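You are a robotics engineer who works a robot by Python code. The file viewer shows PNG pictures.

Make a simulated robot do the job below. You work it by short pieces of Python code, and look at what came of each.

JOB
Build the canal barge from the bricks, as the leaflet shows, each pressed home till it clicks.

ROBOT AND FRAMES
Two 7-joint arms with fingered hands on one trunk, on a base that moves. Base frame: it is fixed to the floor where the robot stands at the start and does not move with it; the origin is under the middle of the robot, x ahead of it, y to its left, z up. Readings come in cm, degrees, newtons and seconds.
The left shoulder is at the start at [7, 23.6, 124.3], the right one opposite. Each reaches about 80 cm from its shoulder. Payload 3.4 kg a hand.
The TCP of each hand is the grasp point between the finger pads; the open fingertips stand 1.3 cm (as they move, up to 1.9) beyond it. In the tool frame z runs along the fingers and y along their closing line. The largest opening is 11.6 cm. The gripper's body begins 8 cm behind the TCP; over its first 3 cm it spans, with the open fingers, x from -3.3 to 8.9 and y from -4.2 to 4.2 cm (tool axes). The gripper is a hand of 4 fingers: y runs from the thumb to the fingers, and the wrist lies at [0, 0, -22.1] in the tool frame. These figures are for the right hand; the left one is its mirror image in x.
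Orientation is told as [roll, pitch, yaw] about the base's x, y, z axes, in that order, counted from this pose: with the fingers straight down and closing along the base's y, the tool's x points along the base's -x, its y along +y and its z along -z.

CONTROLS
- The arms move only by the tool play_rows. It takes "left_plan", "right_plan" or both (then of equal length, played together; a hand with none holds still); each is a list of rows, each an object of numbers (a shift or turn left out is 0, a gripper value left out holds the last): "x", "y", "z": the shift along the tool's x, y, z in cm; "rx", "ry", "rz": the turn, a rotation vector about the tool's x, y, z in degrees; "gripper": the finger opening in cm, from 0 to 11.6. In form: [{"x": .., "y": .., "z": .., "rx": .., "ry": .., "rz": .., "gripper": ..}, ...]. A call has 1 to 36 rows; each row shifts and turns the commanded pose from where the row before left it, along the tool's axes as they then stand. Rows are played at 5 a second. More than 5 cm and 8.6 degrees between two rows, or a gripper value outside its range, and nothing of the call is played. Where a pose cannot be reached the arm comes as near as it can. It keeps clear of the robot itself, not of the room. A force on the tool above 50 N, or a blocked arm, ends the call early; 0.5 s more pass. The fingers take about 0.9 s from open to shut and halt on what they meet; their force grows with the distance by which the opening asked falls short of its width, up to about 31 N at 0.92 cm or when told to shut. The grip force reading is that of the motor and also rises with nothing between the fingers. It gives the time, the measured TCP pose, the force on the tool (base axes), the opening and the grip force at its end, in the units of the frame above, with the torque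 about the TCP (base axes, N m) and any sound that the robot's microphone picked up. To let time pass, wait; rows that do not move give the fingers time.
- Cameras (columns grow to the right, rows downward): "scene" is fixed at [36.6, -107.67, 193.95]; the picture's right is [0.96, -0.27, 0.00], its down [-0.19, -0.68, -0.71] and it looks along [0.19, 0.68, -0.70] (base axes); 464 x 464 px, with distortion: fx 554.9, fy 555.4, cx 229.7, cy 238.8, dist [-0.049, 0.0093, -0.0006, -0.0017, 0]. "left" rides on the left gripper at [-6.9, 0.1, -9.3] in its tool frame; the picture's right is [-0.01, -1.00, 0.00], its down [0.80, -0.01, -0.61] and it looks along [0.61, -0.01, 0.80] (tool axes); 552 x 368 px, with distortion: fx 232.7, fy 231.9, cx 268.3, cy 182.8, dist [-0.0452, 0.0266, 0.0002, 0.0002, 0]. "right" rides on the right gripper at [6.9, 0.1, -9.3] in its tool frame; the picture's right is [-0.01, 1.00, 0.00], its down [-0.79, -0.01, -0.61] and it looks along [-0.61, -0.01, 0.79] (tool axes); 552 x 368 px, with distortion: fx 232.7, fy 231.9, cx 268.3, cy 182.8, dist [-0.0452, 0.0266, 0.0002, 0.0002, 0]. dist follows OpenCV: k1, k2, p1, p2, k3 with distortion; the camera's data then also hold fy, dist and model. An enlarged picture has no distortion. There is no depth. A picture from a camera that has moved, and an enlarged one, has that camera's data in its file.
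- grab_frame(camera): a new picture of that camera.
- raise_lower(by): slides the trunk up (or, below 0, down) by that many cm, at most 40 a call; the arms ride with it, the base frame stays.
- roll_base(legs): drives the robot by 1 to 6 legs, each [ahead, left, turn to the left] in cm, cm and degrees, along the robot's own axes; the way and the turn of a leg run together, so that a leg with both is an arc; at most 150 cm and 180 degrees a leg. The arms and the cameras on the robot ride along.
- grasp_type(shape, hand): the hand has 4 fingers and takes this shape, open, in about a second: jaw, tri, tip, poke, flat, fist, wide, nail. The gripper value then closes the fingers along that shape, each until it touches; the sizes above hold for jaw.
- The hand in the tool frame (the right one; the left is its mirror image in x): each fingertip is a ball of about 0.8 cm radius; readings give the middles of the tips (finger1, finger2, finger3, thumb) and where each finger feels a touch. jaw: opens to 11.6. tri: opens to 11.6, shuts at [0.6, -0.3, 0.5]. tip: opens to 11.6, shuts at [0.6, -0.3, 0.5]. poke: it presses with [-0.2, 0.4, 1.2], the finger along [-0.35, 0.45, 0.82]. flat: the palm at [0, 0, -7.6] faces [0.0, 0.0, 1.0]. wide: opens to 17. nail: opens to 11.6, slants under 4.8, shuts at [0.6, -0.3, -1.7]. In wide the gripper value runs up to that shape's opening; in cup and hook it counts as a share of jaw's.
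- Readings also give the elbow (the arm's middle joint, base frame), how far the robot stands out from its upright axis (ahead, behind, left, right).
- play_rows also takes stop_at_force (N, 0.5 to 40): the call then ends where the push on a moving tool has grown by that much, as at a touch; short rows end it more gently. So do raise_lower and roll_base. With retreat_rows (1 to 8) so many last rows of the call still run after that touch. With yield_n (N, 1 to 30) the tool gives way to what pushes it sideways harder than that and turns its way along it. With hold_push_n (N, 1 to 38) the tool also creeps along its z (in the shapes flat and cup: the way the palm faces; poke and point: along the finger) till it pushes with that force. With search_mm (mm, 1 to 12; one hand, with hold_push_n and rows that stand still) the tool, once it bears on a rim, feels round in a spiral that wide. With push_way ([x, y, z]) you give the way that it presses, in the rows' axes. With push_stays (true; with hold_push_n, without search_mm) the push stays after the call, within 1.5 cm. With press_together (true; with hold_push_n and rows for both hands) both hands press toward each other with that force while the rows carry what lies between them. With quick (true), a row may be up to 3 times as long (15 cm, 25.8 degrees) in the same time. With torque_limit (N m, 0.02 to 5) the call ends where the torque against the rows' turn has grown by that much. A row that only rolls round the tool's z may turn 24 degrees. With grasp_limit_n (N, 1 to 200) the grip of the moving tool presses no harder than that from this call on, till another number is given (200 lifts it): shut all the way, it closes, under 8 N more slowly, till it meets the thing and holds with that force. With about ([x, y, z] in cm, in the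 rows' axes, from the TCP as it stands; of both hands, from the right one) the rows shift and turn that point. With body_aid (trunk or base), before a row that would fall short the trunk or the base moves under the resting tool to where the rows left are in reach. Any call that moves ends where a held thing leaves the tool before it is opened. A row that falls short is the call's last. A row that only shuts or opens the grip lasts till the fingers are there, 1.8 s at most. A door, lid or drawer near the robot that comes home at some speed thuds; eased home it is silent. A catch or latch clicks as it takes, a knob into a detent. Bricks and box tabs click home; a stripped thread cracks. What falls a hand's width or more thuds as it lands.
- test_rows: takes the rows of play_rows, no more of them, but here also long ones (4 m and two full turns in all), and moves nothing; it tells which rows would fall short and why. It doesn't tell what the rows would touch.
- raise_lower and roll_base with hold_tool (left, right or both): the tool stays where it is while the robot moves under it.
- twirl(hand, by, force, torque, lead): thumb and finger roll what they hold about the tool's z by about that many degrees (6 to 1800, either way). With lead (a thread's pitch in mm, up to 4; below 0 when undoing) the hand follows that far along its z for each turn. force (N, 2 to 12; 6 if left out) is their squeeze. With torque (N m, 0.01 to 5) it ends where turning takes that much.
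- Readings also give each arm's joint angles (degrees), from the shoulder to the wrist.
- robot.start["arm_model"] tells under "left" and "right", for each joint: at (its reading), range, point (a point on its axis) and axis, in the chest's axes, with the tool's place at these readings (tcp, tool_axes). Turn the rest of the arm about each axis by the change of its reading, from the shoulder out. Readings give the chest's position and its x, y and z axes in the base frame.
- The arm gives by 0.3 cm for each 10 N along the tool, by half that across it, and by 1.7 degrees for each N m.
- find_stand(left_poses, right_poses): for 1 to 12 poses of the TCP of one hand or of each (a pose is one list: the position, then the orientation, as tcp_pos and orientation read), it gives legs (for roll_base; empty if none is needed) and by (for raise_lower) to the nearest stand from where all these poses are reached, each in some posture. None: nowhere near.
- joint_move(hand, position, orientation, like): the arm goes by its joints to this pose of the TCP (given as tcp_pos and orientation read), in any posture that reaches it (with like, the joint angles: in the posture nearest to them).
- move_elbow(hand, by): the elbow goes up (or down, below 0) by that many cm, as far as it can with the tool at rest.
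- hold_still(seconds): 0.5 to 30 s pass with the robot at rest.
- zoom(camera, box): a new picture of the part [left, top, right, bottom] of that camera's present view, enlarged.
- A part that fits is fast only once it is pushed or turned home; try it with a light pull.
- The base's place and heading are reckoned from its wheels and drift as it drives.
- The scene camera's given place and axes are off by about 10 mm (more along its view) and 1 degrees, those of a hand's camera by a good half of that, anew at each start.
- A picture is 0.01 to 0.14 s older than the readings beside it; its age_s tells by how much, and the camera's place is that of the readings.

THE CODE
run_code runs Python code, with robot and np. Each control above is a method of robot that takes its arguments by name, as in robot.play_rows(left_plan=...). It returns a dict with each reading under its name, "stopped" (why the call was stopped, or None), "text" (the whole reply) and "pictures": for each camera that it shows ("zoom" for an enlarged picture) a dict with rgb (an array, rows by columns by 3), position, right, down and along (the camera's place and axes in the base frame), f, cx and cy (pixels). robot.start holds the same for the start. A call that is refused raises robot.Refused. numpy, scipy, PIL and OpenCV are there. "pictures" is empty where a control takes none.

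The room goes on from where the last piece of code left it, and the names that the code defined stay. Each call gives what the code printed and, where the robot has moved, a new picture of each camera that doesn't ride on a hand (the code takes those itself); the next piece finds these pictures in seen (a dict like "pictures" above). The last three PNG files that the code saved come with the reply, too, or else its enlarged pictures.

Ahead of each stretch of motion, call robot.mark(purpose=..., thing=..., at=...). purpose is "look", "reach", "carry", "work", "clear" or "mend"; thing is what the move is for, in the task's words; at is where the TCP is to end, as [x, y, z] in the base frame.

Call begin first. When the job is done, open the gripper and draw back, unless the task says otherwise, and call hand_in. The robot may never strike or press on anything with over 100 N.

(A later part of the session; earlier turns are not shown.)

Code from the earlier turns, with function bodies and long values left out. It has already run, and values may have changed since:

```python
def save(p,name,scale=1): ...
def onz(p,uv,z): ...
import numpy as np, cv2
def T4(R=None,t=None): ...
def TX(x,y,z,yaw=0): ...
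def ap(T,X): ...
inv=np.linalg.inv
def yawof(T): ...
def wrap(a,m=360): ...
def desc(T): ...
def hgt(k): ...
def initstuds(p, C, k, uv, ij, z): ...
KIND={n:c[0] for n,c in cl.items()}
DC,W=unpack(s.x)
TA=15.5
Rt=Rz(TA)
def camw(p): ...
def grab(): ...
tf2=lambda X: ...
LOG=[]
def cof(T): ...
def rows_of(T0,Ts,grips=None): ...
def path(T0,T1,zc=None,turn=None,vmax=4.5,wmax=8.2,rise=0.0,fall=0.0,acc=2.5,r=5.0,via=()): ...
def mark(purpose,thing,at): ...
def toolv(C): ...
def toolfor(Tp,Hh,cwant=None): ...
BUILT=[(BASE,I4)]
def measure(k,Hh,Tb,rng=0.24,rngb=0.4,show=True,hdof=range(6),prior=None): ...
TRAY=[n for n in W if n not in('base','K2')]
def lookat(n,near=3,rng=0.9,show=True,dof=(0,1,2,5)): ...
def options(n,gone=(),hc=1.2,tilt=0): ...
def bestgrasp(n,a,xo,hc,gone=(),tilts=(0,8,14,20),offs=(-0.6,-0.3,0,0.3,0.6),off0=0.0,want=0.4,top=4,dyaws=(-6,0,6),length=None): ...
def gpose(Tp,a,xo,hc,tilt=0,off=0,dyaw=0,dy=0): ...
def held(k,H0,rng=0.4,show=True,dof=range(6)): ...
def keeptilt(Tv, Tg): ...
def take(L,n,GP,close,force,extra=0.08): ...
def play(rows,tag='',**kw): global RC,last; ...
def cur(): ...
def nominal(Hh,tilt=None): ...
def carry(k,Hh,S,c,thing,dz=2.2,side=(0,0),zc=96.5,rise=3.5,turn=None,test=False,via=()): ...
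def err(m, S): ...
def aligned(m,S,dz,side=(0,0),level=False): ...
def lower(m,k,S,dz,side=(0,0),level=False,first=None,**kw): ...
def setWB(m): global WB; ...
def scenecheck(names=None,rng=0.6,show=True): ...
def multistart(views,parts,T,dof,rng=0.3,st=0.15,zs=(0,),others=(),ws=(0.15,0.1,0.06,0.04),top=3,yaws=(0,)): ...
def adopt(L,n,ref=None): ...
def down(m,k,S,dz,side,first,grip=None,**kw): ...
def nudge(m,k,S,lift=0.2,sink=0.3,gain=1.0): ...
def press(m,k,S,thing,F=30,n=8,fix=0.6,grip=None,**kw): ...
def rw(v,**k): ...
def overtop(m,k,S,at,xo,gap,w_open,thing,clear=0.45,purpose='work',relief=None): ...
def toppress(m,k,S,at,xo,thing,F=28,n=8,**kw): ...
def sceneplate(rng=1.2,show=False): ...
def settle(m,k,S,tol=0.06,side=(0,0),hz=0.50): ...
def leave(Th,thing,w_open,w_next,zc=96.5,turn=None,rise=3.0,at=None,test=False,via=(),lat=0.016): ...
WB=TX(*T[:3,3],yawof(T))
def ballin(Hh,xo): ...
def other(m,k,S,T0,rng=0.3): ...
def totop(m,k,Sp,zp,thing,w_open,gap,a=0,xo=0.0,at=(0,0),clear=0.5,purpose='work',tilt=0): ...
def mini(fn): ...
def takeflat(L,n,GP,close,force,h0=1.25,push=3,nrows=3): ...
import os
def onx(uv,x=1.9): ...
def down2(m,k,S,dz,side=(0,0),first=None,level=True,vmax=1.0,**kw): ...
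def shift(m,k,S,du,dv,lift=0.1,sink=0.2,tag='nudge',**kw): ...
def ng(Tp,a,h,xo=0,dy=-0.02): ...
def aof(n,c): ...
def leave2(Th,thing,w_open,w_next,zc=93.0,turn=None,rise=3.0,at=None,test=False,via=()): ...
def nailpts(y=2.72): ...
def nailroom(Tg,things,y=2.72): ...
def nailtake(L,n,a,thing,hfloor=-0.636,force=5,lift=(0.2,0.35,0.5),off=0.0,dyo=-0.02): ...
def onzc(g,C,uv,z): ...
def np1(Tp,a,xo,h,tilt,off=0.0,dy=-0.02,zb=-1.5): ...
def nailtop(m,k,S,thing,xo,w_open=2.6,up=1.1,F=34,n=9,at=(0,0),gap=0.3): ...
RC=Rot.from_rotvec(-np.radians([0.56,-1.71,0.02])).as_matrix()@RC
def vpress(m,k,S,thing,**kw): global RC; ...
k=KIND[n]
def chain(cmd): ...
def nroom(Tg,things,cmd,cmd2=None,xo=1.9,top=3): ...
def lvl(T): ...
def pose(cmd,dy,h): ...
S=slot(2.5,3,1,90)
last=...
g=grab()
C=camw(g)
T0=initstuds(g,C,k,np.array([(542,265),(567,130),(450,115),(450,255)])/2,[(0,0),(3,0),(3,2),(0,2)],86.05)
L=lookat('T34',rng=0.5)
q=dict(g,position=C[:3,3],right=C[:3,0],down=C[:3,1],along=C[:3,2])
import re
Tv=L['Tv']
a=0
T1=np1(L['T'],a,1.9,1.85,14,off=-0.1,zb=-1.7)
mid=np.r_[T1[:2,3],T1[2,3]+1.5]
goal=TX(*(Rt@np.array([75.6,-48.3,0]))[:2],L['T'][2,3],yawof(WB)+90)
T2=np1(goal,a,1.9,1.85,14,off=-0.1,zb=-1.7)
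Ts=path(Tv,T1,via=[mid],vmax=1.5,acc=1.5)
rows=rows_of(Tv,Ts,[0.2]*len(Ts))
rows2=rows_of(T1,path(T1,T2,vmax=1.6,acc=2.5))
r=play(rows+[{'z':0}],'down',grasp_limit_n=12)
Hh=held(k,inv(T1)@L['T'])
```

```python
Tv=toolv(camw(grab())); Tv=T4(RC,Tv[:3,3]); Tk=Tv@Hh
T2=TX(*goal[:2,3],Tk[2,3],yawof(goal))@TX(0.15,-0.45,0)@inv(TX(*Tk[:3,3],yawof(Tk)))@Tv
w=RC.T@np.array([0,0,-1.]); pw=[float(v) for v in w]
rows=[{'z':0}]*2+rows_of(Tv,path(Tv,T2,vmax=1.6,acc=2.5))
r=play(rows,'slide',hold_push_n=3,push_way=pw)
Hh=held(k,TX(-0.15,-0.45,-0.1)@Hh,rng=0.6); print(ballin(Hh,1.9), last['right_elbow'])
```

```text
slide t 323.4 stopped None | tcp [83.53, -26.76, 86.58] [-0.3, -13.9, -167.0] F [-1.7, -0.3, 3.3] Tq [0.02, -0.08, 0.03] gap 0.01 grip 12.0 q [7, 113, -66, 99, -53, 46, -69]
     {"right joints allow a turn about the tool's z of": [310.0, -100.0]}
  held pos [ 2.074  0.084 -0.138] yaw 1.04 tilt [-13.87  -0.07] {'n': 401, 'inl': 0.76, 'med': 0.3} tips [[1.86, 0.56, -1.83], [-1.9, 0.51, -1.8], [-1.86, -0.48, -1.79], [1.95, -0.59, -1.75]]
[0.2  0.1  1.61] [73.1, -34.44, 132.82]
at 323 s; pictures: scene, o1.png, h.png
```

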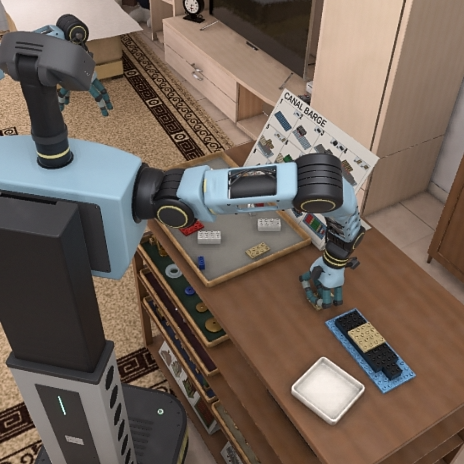

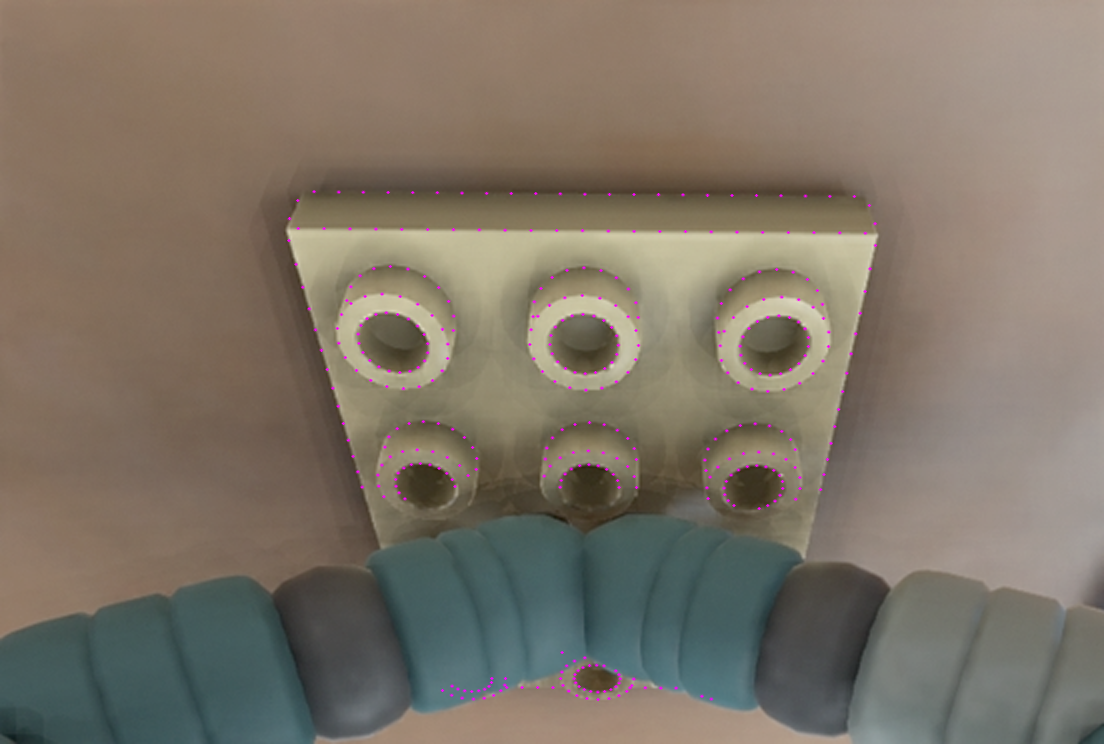

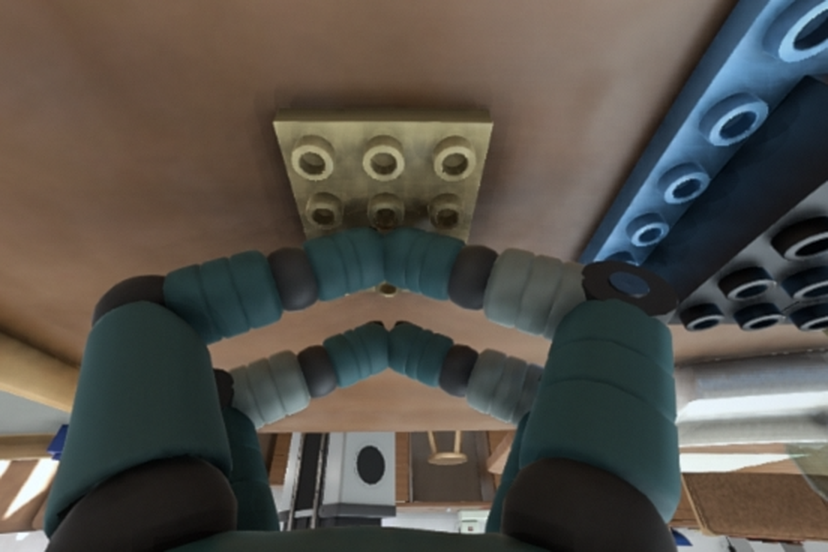

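```python
u=RC.T@np.array([0,0,1.]); Tv=T4(RC,toolv(camw(grab()))[:3,3]); Tk=Tv@Hh; Tk=TX(*Tk[:3,3],yawof(Tk))
T0=T4(None,[0,0,1.1])@Tv; T1=np1(Tk,0,1.9,1.55,16,off=-0.13,zb=-0.86); T2=np1(Tk,0,1.9,1.03,16,off=-0.13,zb=-0.86)
mark('mend','tan 3x4 plate',T2[:3,3]-[0,0,0.7])
rows=[rw(u*0.6),rw(u*0.6),{'gripper':5.5}]+rows_of(T0,[T1,T1,T2])
r=play(rows,'astride',grasp_limit_n=8); print(r['right_fingertips'])
Hh=held(k,inv(T2)@Tk); print(ballin(Hh,1.9))
```

```text
astride t 325.8 stopped None | tcp [83.34, -26.83, 86.87] [-0.1, -16.1, -167.7] F [-0.2, -0.3, 0.2] Tq [0.06, 0.01, 0.0] gap 5.5 grip 0.0 q [7, 112, -66, 98, -52, 49, -69]
     {"right joints allow a turn about the tool's z of": [300.0, -100.0]}
[[1.9, 3.33, -0.93], [-1.84, 3.41, -0.95], [-1.82, -3.43, -0.85], [1.9, -3.51, -0.96]]
  held pos [2.367 0.008 0.015] yaw 0.52 tilt [-15.99  -0.09] {'n': 735, 'inl': 0.92, 'med': 0.26} tips [[1.9, 3.33, -0.93], [-1.84, 3.41, -0.95], [-1.82, -3.43, -0.85], [1.9, -3.51, -0.96]]
[-0.22  0.09  1.02]
at 326 s; pictures: scene, o1.png, h.png
```

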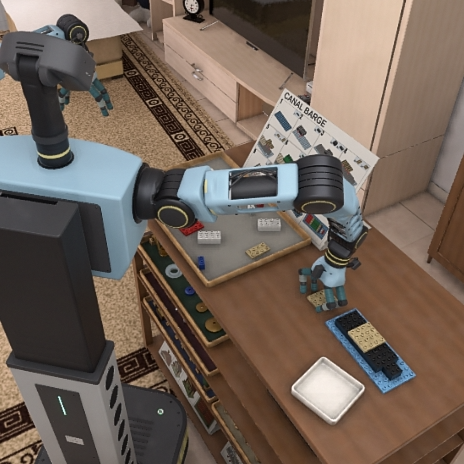

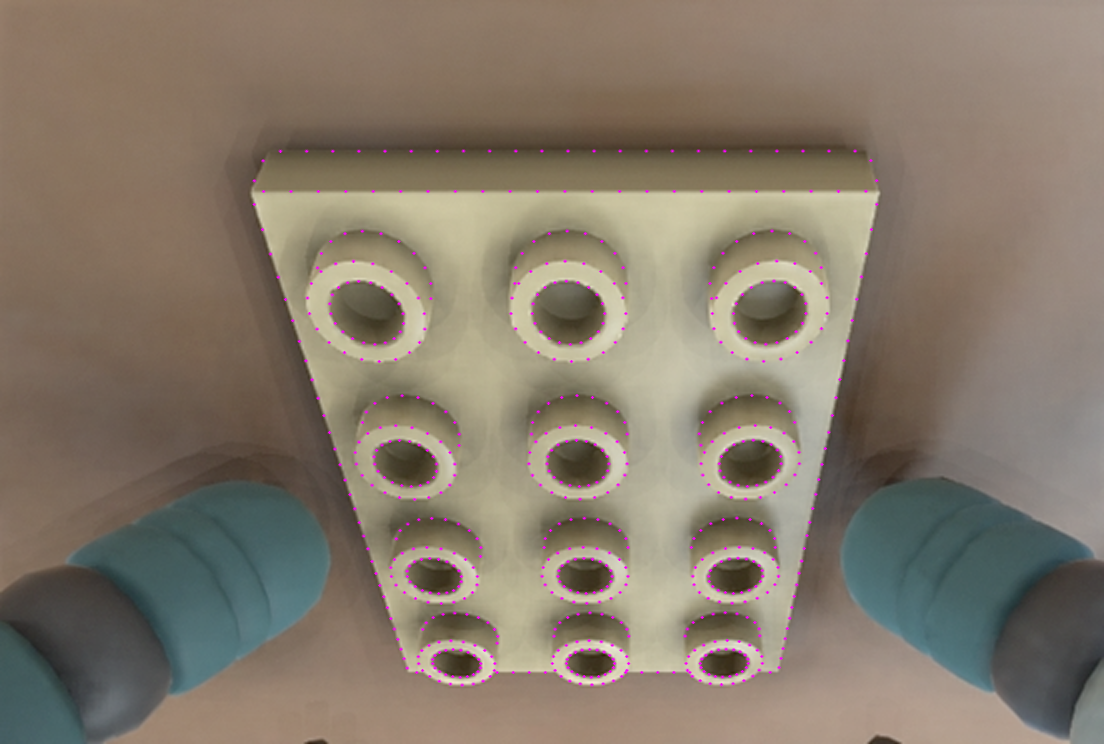

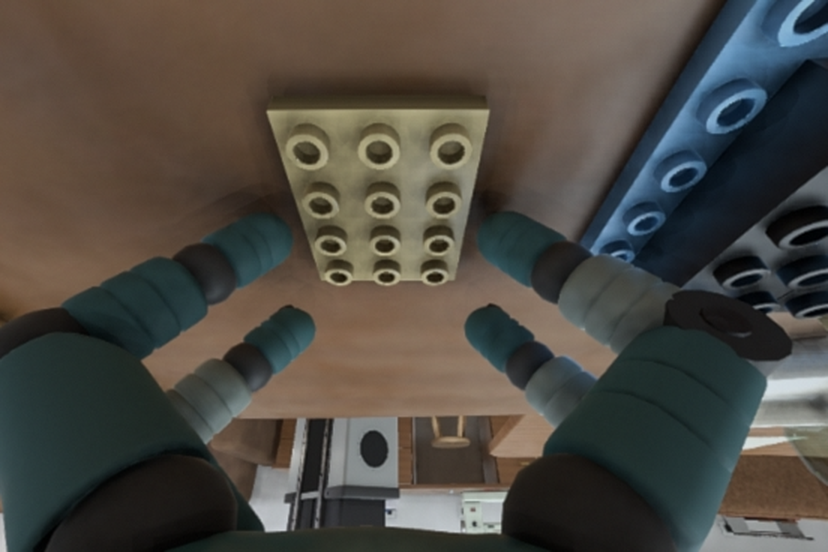

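```python
def pinch34(Hh,k,dx=0.0,dy=0.0,h=None):
    u=RC.T@np.array([0,0,1.]); b=ballin(Hh,1.9); ex=(b[2]-1.03)
    Rk=Hh[:3,:3]; d=Rk@np.array([-0.13-b[0],0,0])
    r=play([rw(d-u*(0.1+ex),gripper=5.0),rw(-u*0.15),rw(-u*0.15),rw(-u*0.1,gripper=2.5),rw(-u*0.12),rw(-u*0.08),{'z':0},{'z':0},rw(u*0.07),rw(u*0.07),{'z':0},{'z':0},{'z':0}],'pinch',grasp_limit_n=8); print(r['right_fingertips'])
    Hh=held(k,TX(-0.18,0,-0.55)@Hh,rng=0.4); print(ballin(Hh,1.9)); return Hh
Hh=pinch34(Hh,k)
```

```text
pinch t 328.5 stopped None | tcp [83.55, -26.73, 86.58] [-0.1, -16.1, -167.7] F [-0.3, -0.5, 0.8] Tq [-0.03, -0.04, 0.0] gap 3.1 grip 7.6 q [7, 112, -65, 97, -52, 49, -69]
     {'right_mean force': [0.11, -0.03, -0.21], 'right_touch': [[1.95, 2.35, -0.71], None, None, [2.05, -2.3, -0.75]], "right joints allow a turn about the tool's z of": [300.0, -100.0]}
[[1.92, 2.46, -1.68], [-1.82, 1.74, -2.17], [-1.88, -1.68, -2.09], [2.0, -2.54, -1.73]]
  held pos [ 2.078  0.067 -0.433] yaw 0.58 tilt [-15.82   0.39] {'n': 657, 'inl': 0.93, 'med': 0.25} tips [[1.92, 2.46, -1.68], [-1.82, 1.74, -2.17], [-1.88, -1.68, -2.09], [2.0, -2.54, -1.73]]
[0.2  0.12 1.22]
at 329 s; pictures: scene, o1.png, h.png
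```

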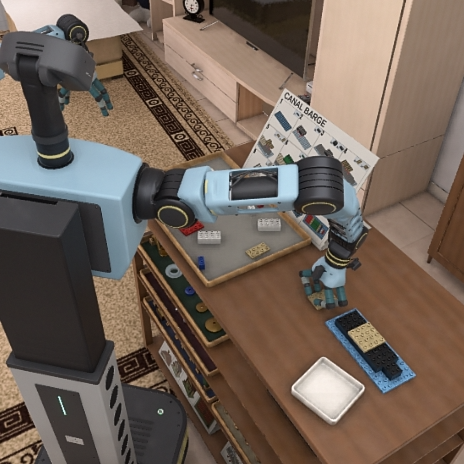

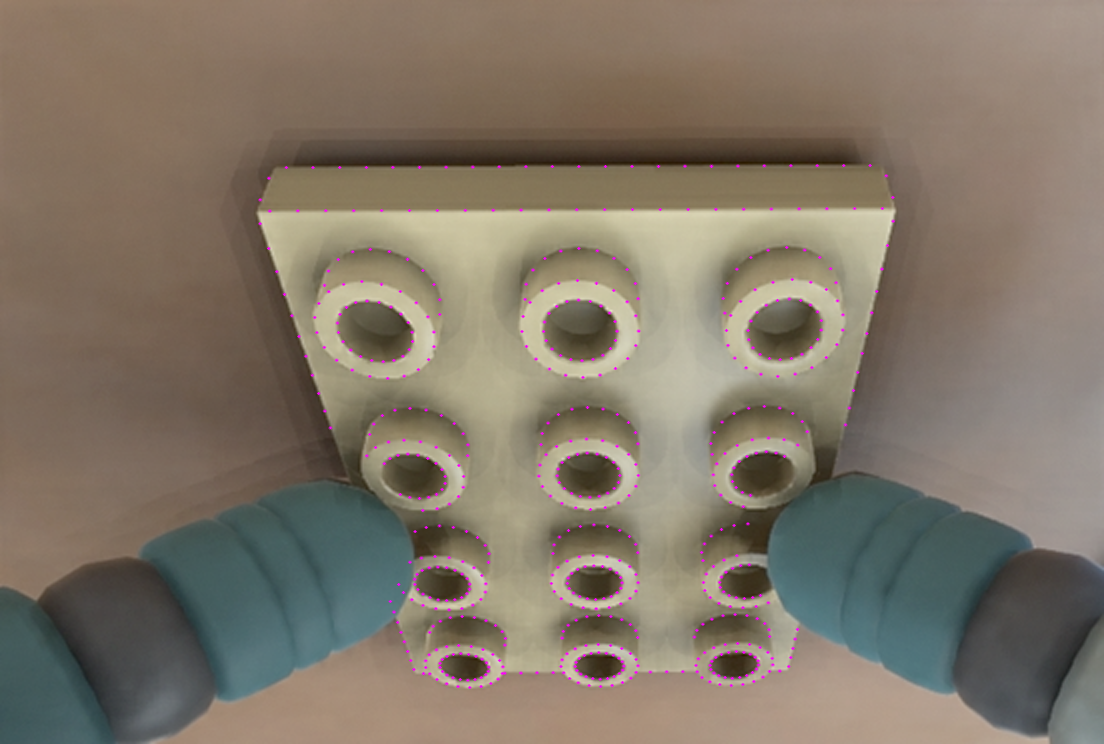

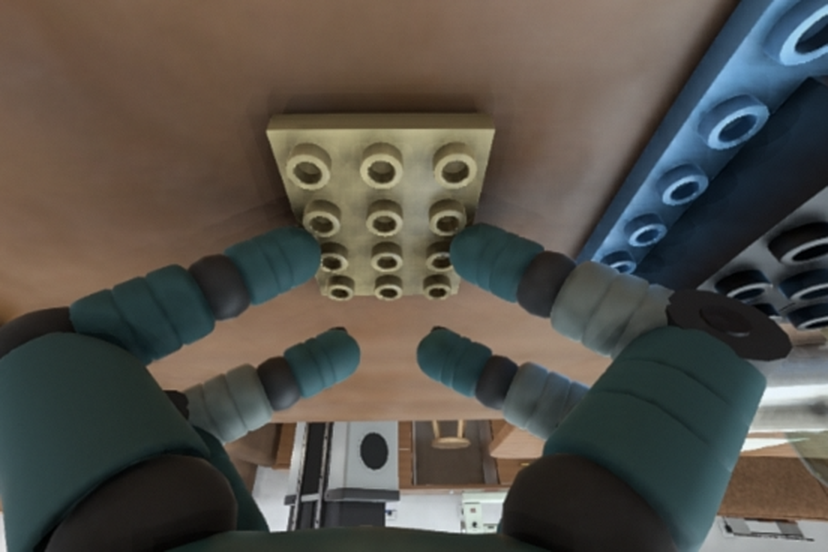

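```python
def slowcarry(k,Hh,S,c,thing,dz=1.5,side=(0,0),zc=None,rise=1.5,vmax=1.0,wmax=3,acc=3,test=False,via=(),turn=None):
    T0=cur(); T1=toolfor(WB@TX(side[0],side[1],dz)@S,Hh,c); zc=T1[2,3]+0.1 if zc is None else zc
    Ts=path(T0,T1,zc=zc,rise=rise,fall=0.2,vmax=vmax,wmax=wmax,acc=acc,via=via,turn=turn); rows=rows_of(T0,Ts)
    if test: return Ts
    mark('carry',thing,T1[:3,3]-[0,0,dz]); nn=int(np.ceil(len(rows)/36)); 
    for ch in np.array_split(np.arange(len(rows)),nn):
        r=play([rows[i] for i in ch],'carry')
        if r['stopped']: return None
    m=measure(k,Hh,WB,rngb=0.6); print('  error',desc(err(m,S)),'ball',ballin(m['Hh'],1.9),'elbow',last['right_elbow']); return m
TRAY.remove('T34')
Ts=slowcarry(k,Hh,S,-3,'',test=True); print(len(Ts),np.array([ (inv(WB)@T@Hh)[:3,3] for T in Ts]).round(1)[::2].tolist())
m=slowcarry(k,Hh,S,-3,'tan 3x4 plate',dz=1.5,side=(-0.1,0))
```

```text
20 [[-19.1, -1.2, 0.4], [-19.1, -1.2, 1.2], [-19.0, -1.2, 2.3], [-18.1, -1.1, 3.4], [-16.3, -0.9, 3.9], [-14.4, -0.7, 4.1], [-12.5, -0.5, 4.1], [-10.5, -0.3, 4.1], [-8.6, -0.1, 4.1], [-7.3, -0.0, 4.1]]
carry t 332.9 stopped None | tcp [87.48, -38.16, 90.2] [0.5, -16.1, -166.9] F [0.1, 0.7, 0.9] Tq [0.03, 0.01, 0.02] gap 3.09 grip 7.9 q [15, 116, -82, 84, -40, 55, -94]
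     {'right_touch': [[1.99, 2.36, -0.74], None, None, [2.08, -2.36, -0.84]], "right joints allow a turn about the tool's z of": [310.0, -80.0]}
  held pos [ 2.076  0.069 -0.425] yaw 0.53 tilt [-15.27   0.56] {'n': 660, 'inl': 0.89, 'med': 0.32} | plate pos [ 90.618 -45.081  86.065] yaw -77.43 tilt [-0.02 -0.13] {'n': 2161, 'inl': 0.76, 'med': 0.39}
  error pos [-0.155  0.473  1.348] yaw 0.17 tilt [-0.12  0.71] ball [0.19 0.12 1.23] elbow [71.78, -35.98, 134.08]
at 333 s; pictures: scene, o1.png
```

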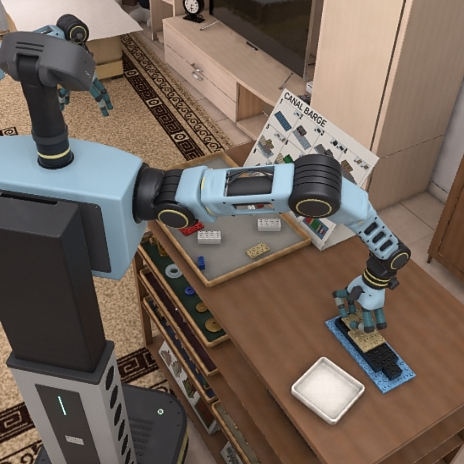

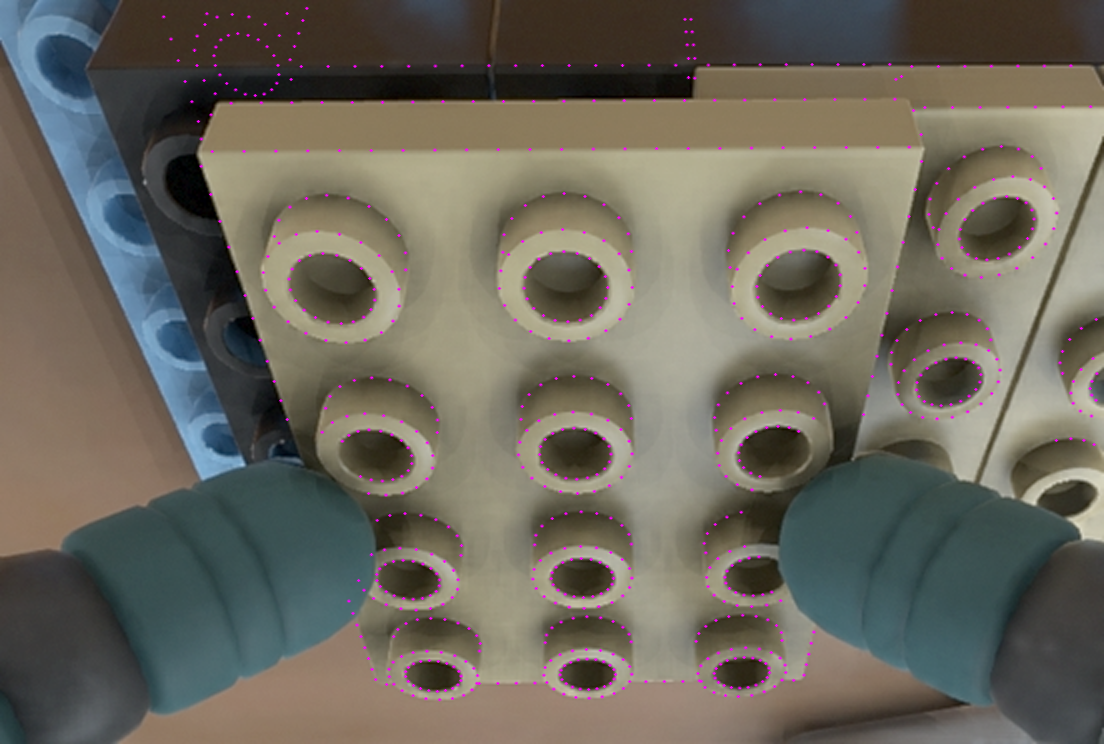

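```python
Tb0=m['Tb']@TX(-1.6,0,0)
m=measure(k,m['Hh'],Tb0,rngb=0.4); print('  error',desc(err(m,S)), 'moved',(inv(WB)@m['Tb'])[:3,3].round(2))
try: print(sceneplate(rng=2.0))
except Exception as e: print(e)
save(m['g'],'h.png',1.5)
```

```text
held pos [ 2.077  0.07  -0.424] yaw 0.52 tilt [-15.29   0.56] {'n': 660, 'inl': 0.9, 'med': 0.32} | plate pos [ 90.269 -43.521  86.07 ] yaw -77.41 tilt [-0.04 -0.13] {'n': 2057, 'inl': 0.91, 'med': 0.35}
  error pos [1.446 0.476 1.346] yaw 0.17 tilt [-0.12  0.7 ] moved [-1.38 -0.38 -0.04]
  plate in scene [[ 75.39 -66.14  86.11]] -77.35 [-0.62  1.19] 0.08 0.82
(array([[  0.21905703,   0.97571206,   0.        ,  90.32133795],
       [ -0.97571206,   0.21905703,   0.        , -43.59229233],
       [  0.        ,   0.        ,   1.        ,  86.10783492],
       [  0.        ,   0.        ,   0.        ,   1.        ]]), {'n': 4851, 'inl': 0.82, 'med': 0.15, 'sd': array([0.002, 0.002, 0.015])})
at 333 s; pictures: o1.png, h.png
```

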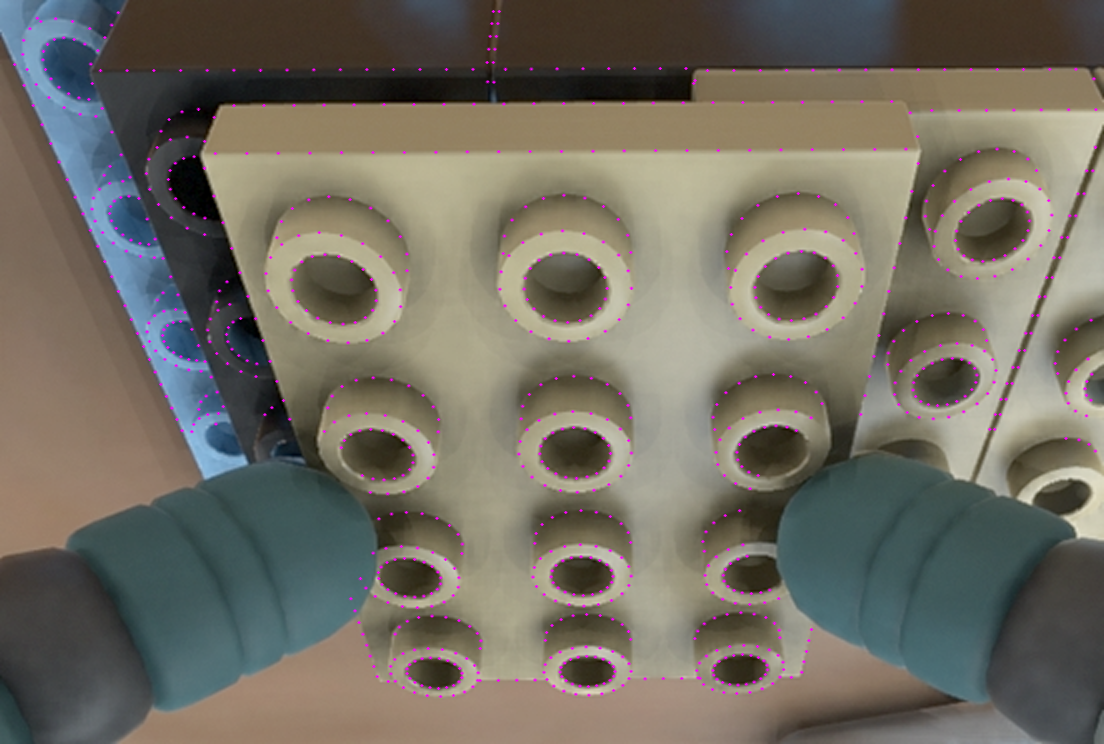

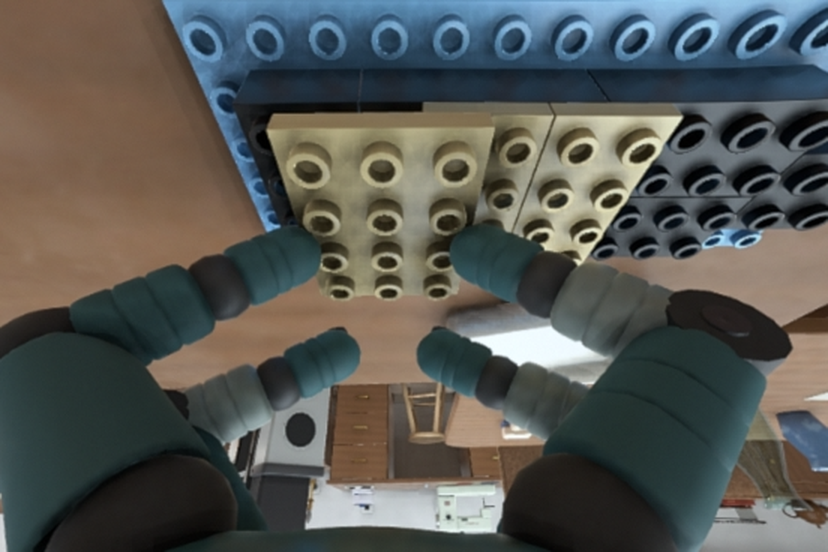

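```python
WB=TX(*m['Tb'][:3,3],yawof(m['Tb']))
m=down2(m,k,S,0.65,side=(-0.06,0.04),first=(1.4,(-0.15,0.04)),vmax=0.6)
print(ballin(m['Hh'],1.9))
```

```text
lower t 334.3 stopped None | tcp [86.68, -36.76, 89.56] [0.2, -15.4, -166.5] F [-0.2, 0.0, 0.0] Tq [0.0, 0.0, -0.03] gap 3.09 grip 8.3 q [14, 117, -81, 88, -41, 52, -91]
     {'right_touch': [[1.99, 2.43, -0.77], None, None, [1.99, -2.41, -0.83]], "right joints allow a turn about the tool's z of": [310.0, -80.0]}
  held pos [ 2.076  0.071 -0.421] yaw 0.54 tilt [-15.26   0.58] {'n': 660, 'inl': 0.89, 'med': 0.32} | plate pos [ 90.363 -43.463  86.037] yaw -77.36 tilt [-0.09 -0.11] {'n': 1872, 'inl': 0.9, 'med': 0.35}
  error pos [-0.158  0.061  0.651] yaw 0.28 tilt [0.23 0.09] tips [[1.92, 2.46, -1.68], [-1.82, 1.74, -2.17], [-1.88, -1.68, -2.09], [2.0, -2.54, -1.73]]
[0.19 0.12 1.24]
at 334 s; pictures: scene, o1.png
```

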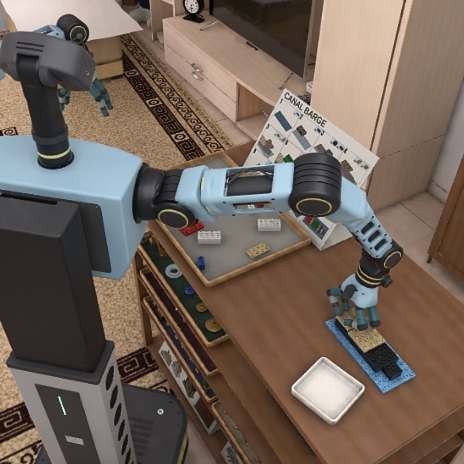

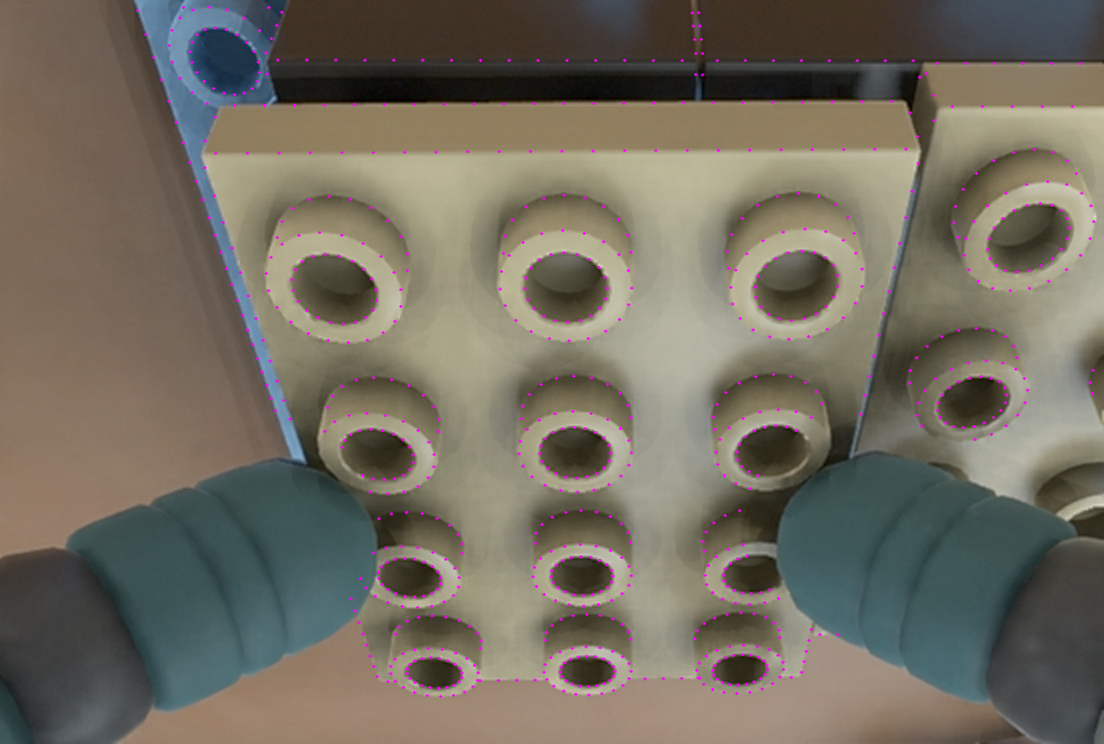

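```python
m=shift(m,k,S,0.135,0.0,lift=-0.05,sink=0.24,tag='set in')
```

```text
set in t 335.4 stopped None | tcp [86.64, -36.71, 89.35] [0.3, -15.3, -166.6] F [0.6, -0.4, 1.5] Tq [-0.01, -0.07, -0.05] gap 3.08 grip 8.1 q [14, 116, -81, 88, -41, 52, -91]
     {'right_touch': [[1.98, 2.39, -0.8], None, None, [2.04, -2.29, -0.81]], "right joints allow a turn about the tool's z of": [310.0, -80.0]}
  held pos [ 2.073  0.073 -0.425] yaw 0.51 tilt [-15.23   0.44] {'n': 660, 'inl': 0.9, 'med': 0.33} | plate pos [ 90.225 -43.44   86.119] yaw -77.36 tilt [ 0.02 -0.  ] {'n': 1984, 'inl': 0.89, 'med': 0.36}
  error pos [-0.078  0.01   0.452] yaw 0.30 tilt [0.05 0.05]
at 335 s; pictures: scene, o1.png
```

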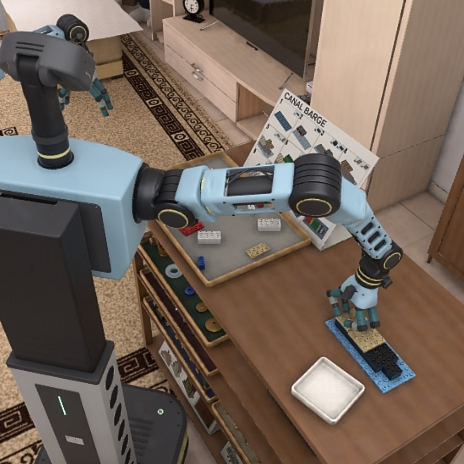

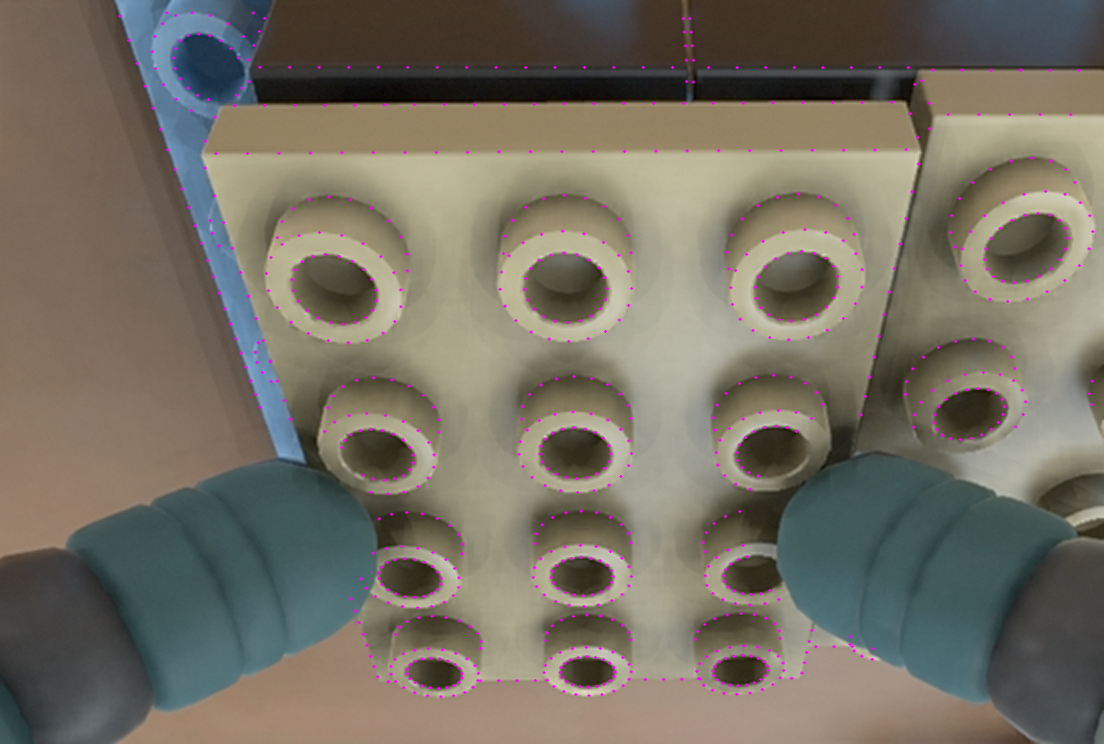

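```python
m=shift(m,k,S,0.09,0.03,lift=0.05,sink=0.14,tag='nudge')
```

```text
nudge t 336.5 stopped None | tcp [86.56, -36.78, 89.21] [0.4, -15.0, -166.7] F [0.7, 0.9, 6.9] Tq [0.02, -0.14, -0.02] gap 3.07 grip 7.9 q [14, 116, -82, 87, -41, 51, -92]
     {'right_touch': [[1.98, 2.43, -0.8], None, None, [1.87, -2.39, -0.83]], "right joints allow a turn about the tool's z of": [310.0, -80.0]}
  held pos [ 2.071  0.069 -0.445] yaw 0.64 tilt [-15.2    0.57] {'n': 658, 'inl': 0.89, 'med': 0.33} | plate pos [ 90.255 -43.473  86.056] yaw -77.32 tilt [-0.16 -0.19] {'n': 1851, 'inl': 0.9, 'med': 0.35}
  error pos [0.012 0.033 0.392] yaw 0.04 tilt [ 0.17 -0.06]
at 336 s; pictures: scene, o1.png
```

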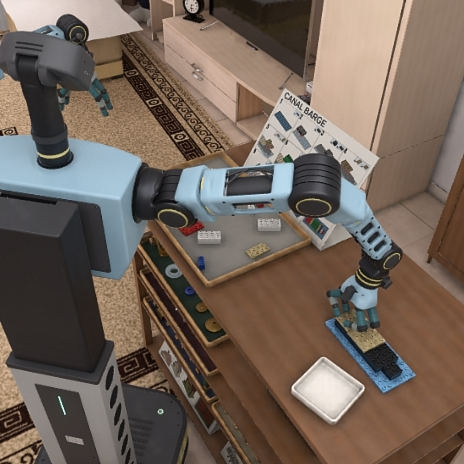

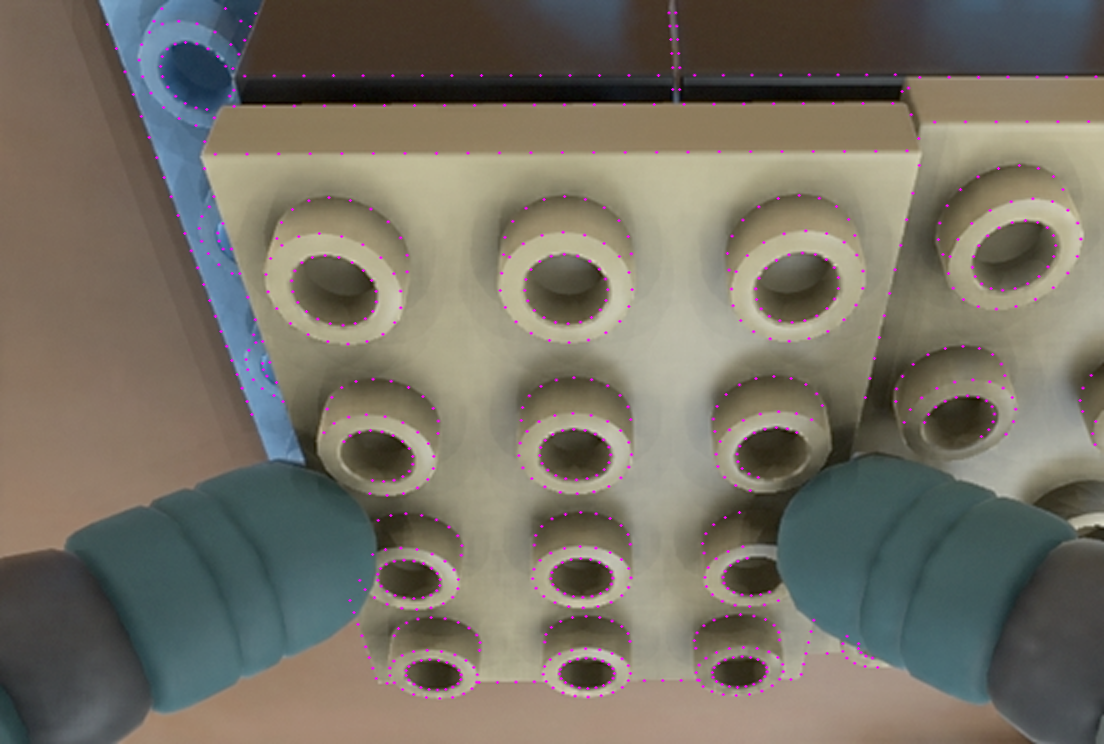

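```python
def flattop(m,k,S,thing,w_open,gap,at=(0,0),clear=0.4,up=1.15,xb=1.9):
    "let go of a plate in the lead-in, level the hand and hover with four slanted tips over its studs"
    F=np.array(last['right_contact_force']); u=RC.T@np.array([0,0,1.]); Tv=T4(RC,m['Tv'][:3,3]); zp=err(m,S)[2,3]
    Tp=TX(*m['Tb'][:3,3],yawof(m['Tb']))@TX(S[0,3]+at[0],S[1,3]+at[1],S[2,3]+zp,yawof(S))
    Th=min((ng(Tp,a_,hgt(k)+0.42+0.97-1.75+clear) for a_ in(0,90,180,270)),key=lambda T:abs(wrap(yawof(T)-yawof(Tv))))
    rel=max(F[2]-3,0)*0.035; T0=T4(None,[0,0,up])@Tv; Ts=path(T0,Th,vmax=1.2,acc=1.5,wmax=5)
    rows=[rw(u*rel,gripper=w_open),rw(u*(0.1+up*0.45)),rw(u*up*0.55)]+rows_of(T0,Ts,[None]+[gap]*(len(Ts)-1))
    mark('work',thing,Th[:3,3]-[0,0,clear+zp]); play(rows,'over top',grasp_limit_n=12)
    m2=measure(k,inv(Th)@m['Tk'],m['Tb'],rng=0.48); print('  error',desc(err(m2,S)),'balls over',ap(inv(m2['Tb']@T4(None,S[:3,3]))@m2['Tv'],last['right_fingertips']).round(2).tolist())
    return m2
m=flattop(m,k,S,'tan 3x4 plate',4.3,1.9)
```

```text
over top t 338.4 stopped None | tcp [88.57, -36.51, 89.79] [-0.1, -0.2, -167.0] F [-0.5, 0.2, -0.4] Tq [0.03, 0.0, 0.0] gap 1.87 grip 0.2 q [17, 123, -86, 98, -41, 32, -92]
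     {"right joints allow a turn about the tool's z of": [330.0, -90.0]}
  held pos [-0.12   0.036  0.756] yaw 0.04 tilt [-0.46  0.48] {'n': 523, 'inl': 0.81, 'med': 0.32} | plate pos [ 90.206 -43.565  86.027] yaw -77.00 tilt [-0.03 -0.13] {'n': 2603, 'inl': 0.93, 'med': 0.31}
  error pos [0.013 0.031 0.398] yaw 0.01 tilt [ 0.26 -0.2 ] balls over [[1.57, 2.08, 2.96], [1.6, -1.8, 3.12], [-1.63, -1.76, 3.06], [-1.64, 2.07, 2.92]]
at 338 s; pictures: scene, o1.png
```

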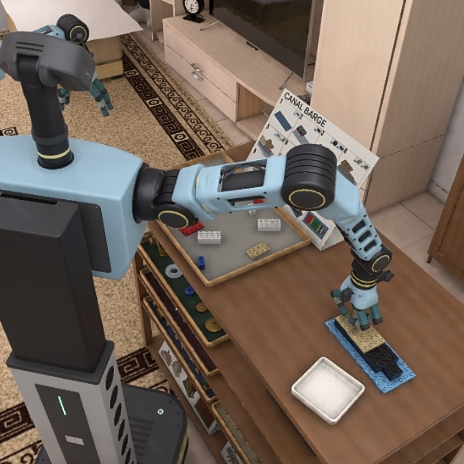

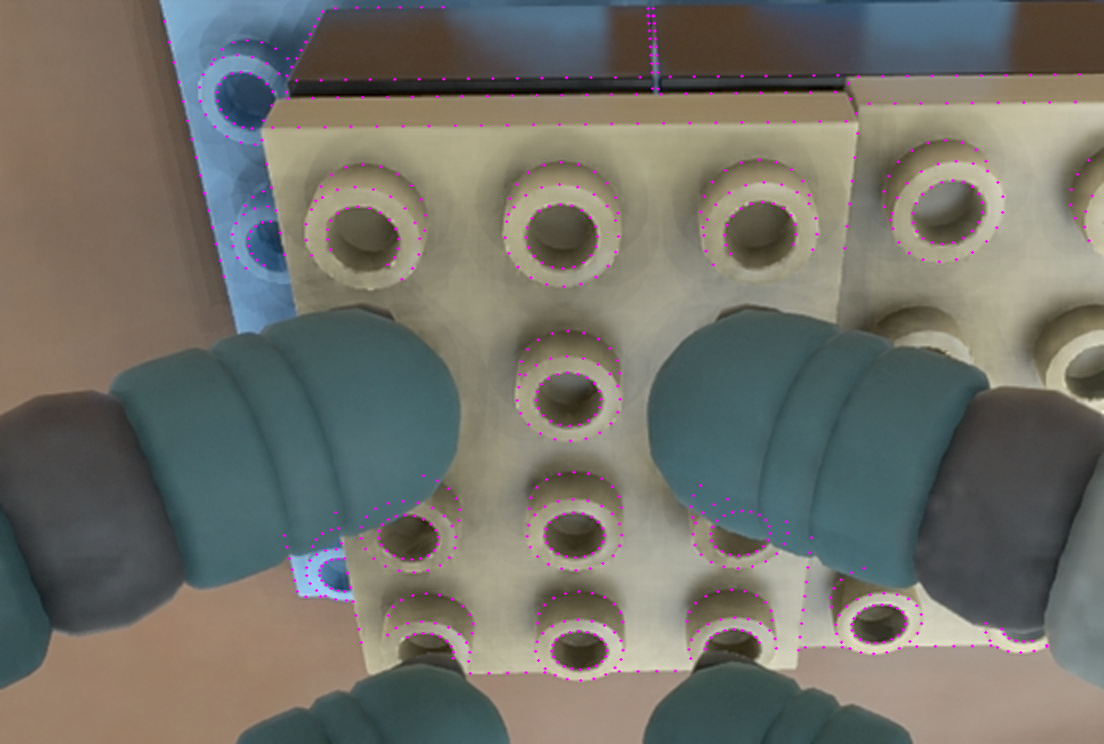

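```python
m=vpress(m,k,S,'tan 3x4 plate',duv=(0.0,-0.12),F=38,n=10,drop=0.9)
```

```text
top press t 340.9 stopped None | tcp [88.54, -36.6, 88.77] [0.2, 0.3, -167.1] F [0.7, 0.7, 39.9] Tq [0.01, 0.07, -0.04] gap 1.74 grip 0.3 q [17, 120, -87, 95, -41, 32, -92]
     {'right_mean force': [1.08, 0.37, 28.03], 'right_touch': [[2.18, 1.37, -0.84], [-2.21, 1.44, -0.87], [-2.22, -1.41, -0.88], [2.1, -1.4, -0.96]], "right joints allow a turn about the tool's z of": [330.0, -90.0], 'heard': 'click'}
  held pos [-0.052  0.052  0.039] yaw -0.11 tilt [0.23 0.42] {'n': 455, 'inl': 0.83, 'med': 0.34} | plate pos [ 90.178 -43.591  86.089] yaw -76.97 tilt [-0.08 -0.06] {'n': 2355, 'inl': 0.91, 'med': 0.33}
  error pos [0.005 0.023 0.041] yaw 0.03 tilt [0.04 0.03] tips [[1.96, 1.64, -1.84], [-1.87, 1.59, -1.76], [-1.86, -1.6, -1.79], [1.71, -1.72, -1.68]]
at 341 s; pictures: scene, o1.png
```

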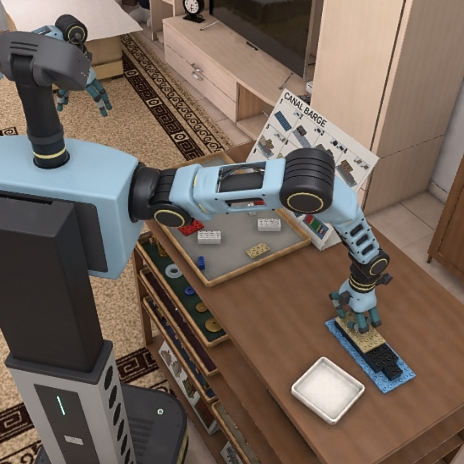

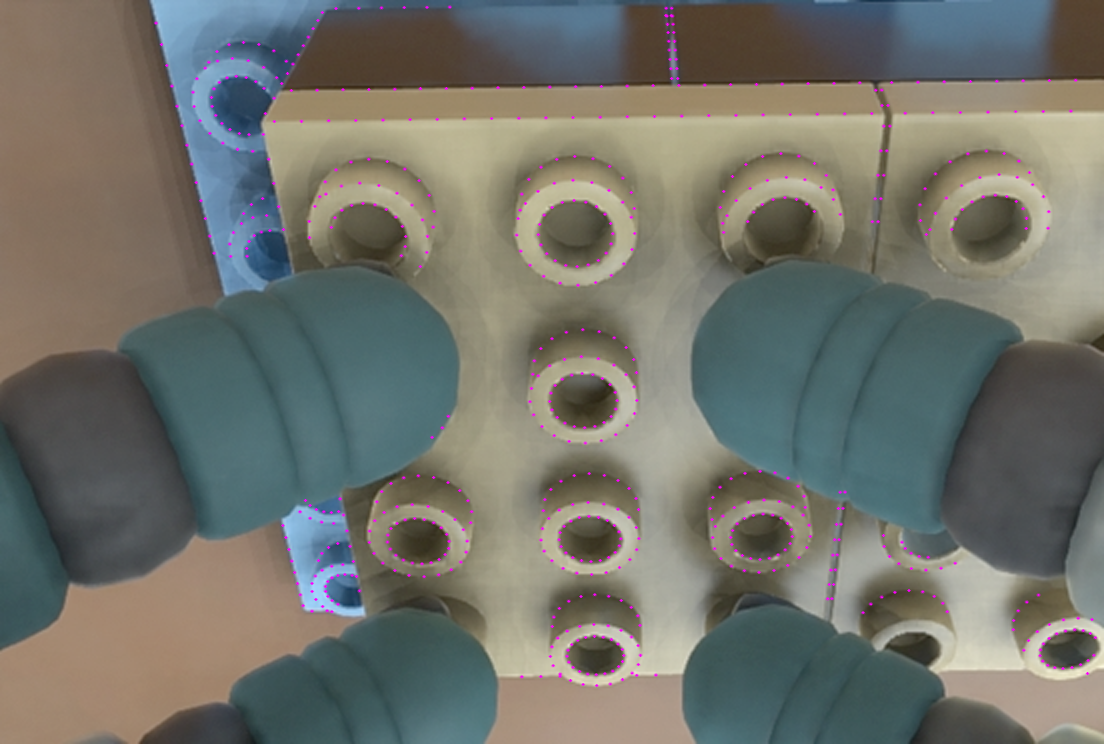

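```python
BUILT.append((k,S)); setWB(m)
n='Tc'; k=KIND[n]; a=aof(n,5); Th=np1(W[n],a,1.9,3.3,15,off=-0.1,zb=-1.75); print(a,cof(Th))
leave2(Th,'tan 2x4 plate',1.9,0.45,zc=92.5,at=Th[:3,3]-[0,0,1.6])
L=lookat(n); save(L['g'],'h.png',1.5); Tp_,inf=sceneplate(rng=1.5)
```

```text
0 4.501409437866982
to tan 2x4 plate t 344.7 stopped None | tcp [72.5, -6.63, 88.79] [-0.2, -15.1, -159.7] F [-0.3, -0.7, 0.5] Tq [0.01, 0.01, 0.0] gap 0.54 grip 0.0 q [-41, 128, -6, 113, -54, 41, -36]
     {"right joints allow a turn about the tool's z of": [230.0, -140.0]}
  elbow [74.67, -20.72, 135.07] tips [[1.91, 1.04, -1.79], [-1.88, 1.02, -1.65], [-1.85, -0.99, -1.88], [1.85, -1.11, -1.76]]
   Tc in tool pos [2.85  0.159 1.459] yaw 0.23 tilt [-14.99  -0.21] moved [ 0.05  0.2  -0.05] 0.08 {'n': 405, 'inl': 0.92, 'med': 0.3}
  plate in scene [[ 75.31 -66.2   86.08]] -77.0 [ 0.03 -0.11] 0.19 0.97
at 345 s; pictures: scene, o1.png, h.png
```

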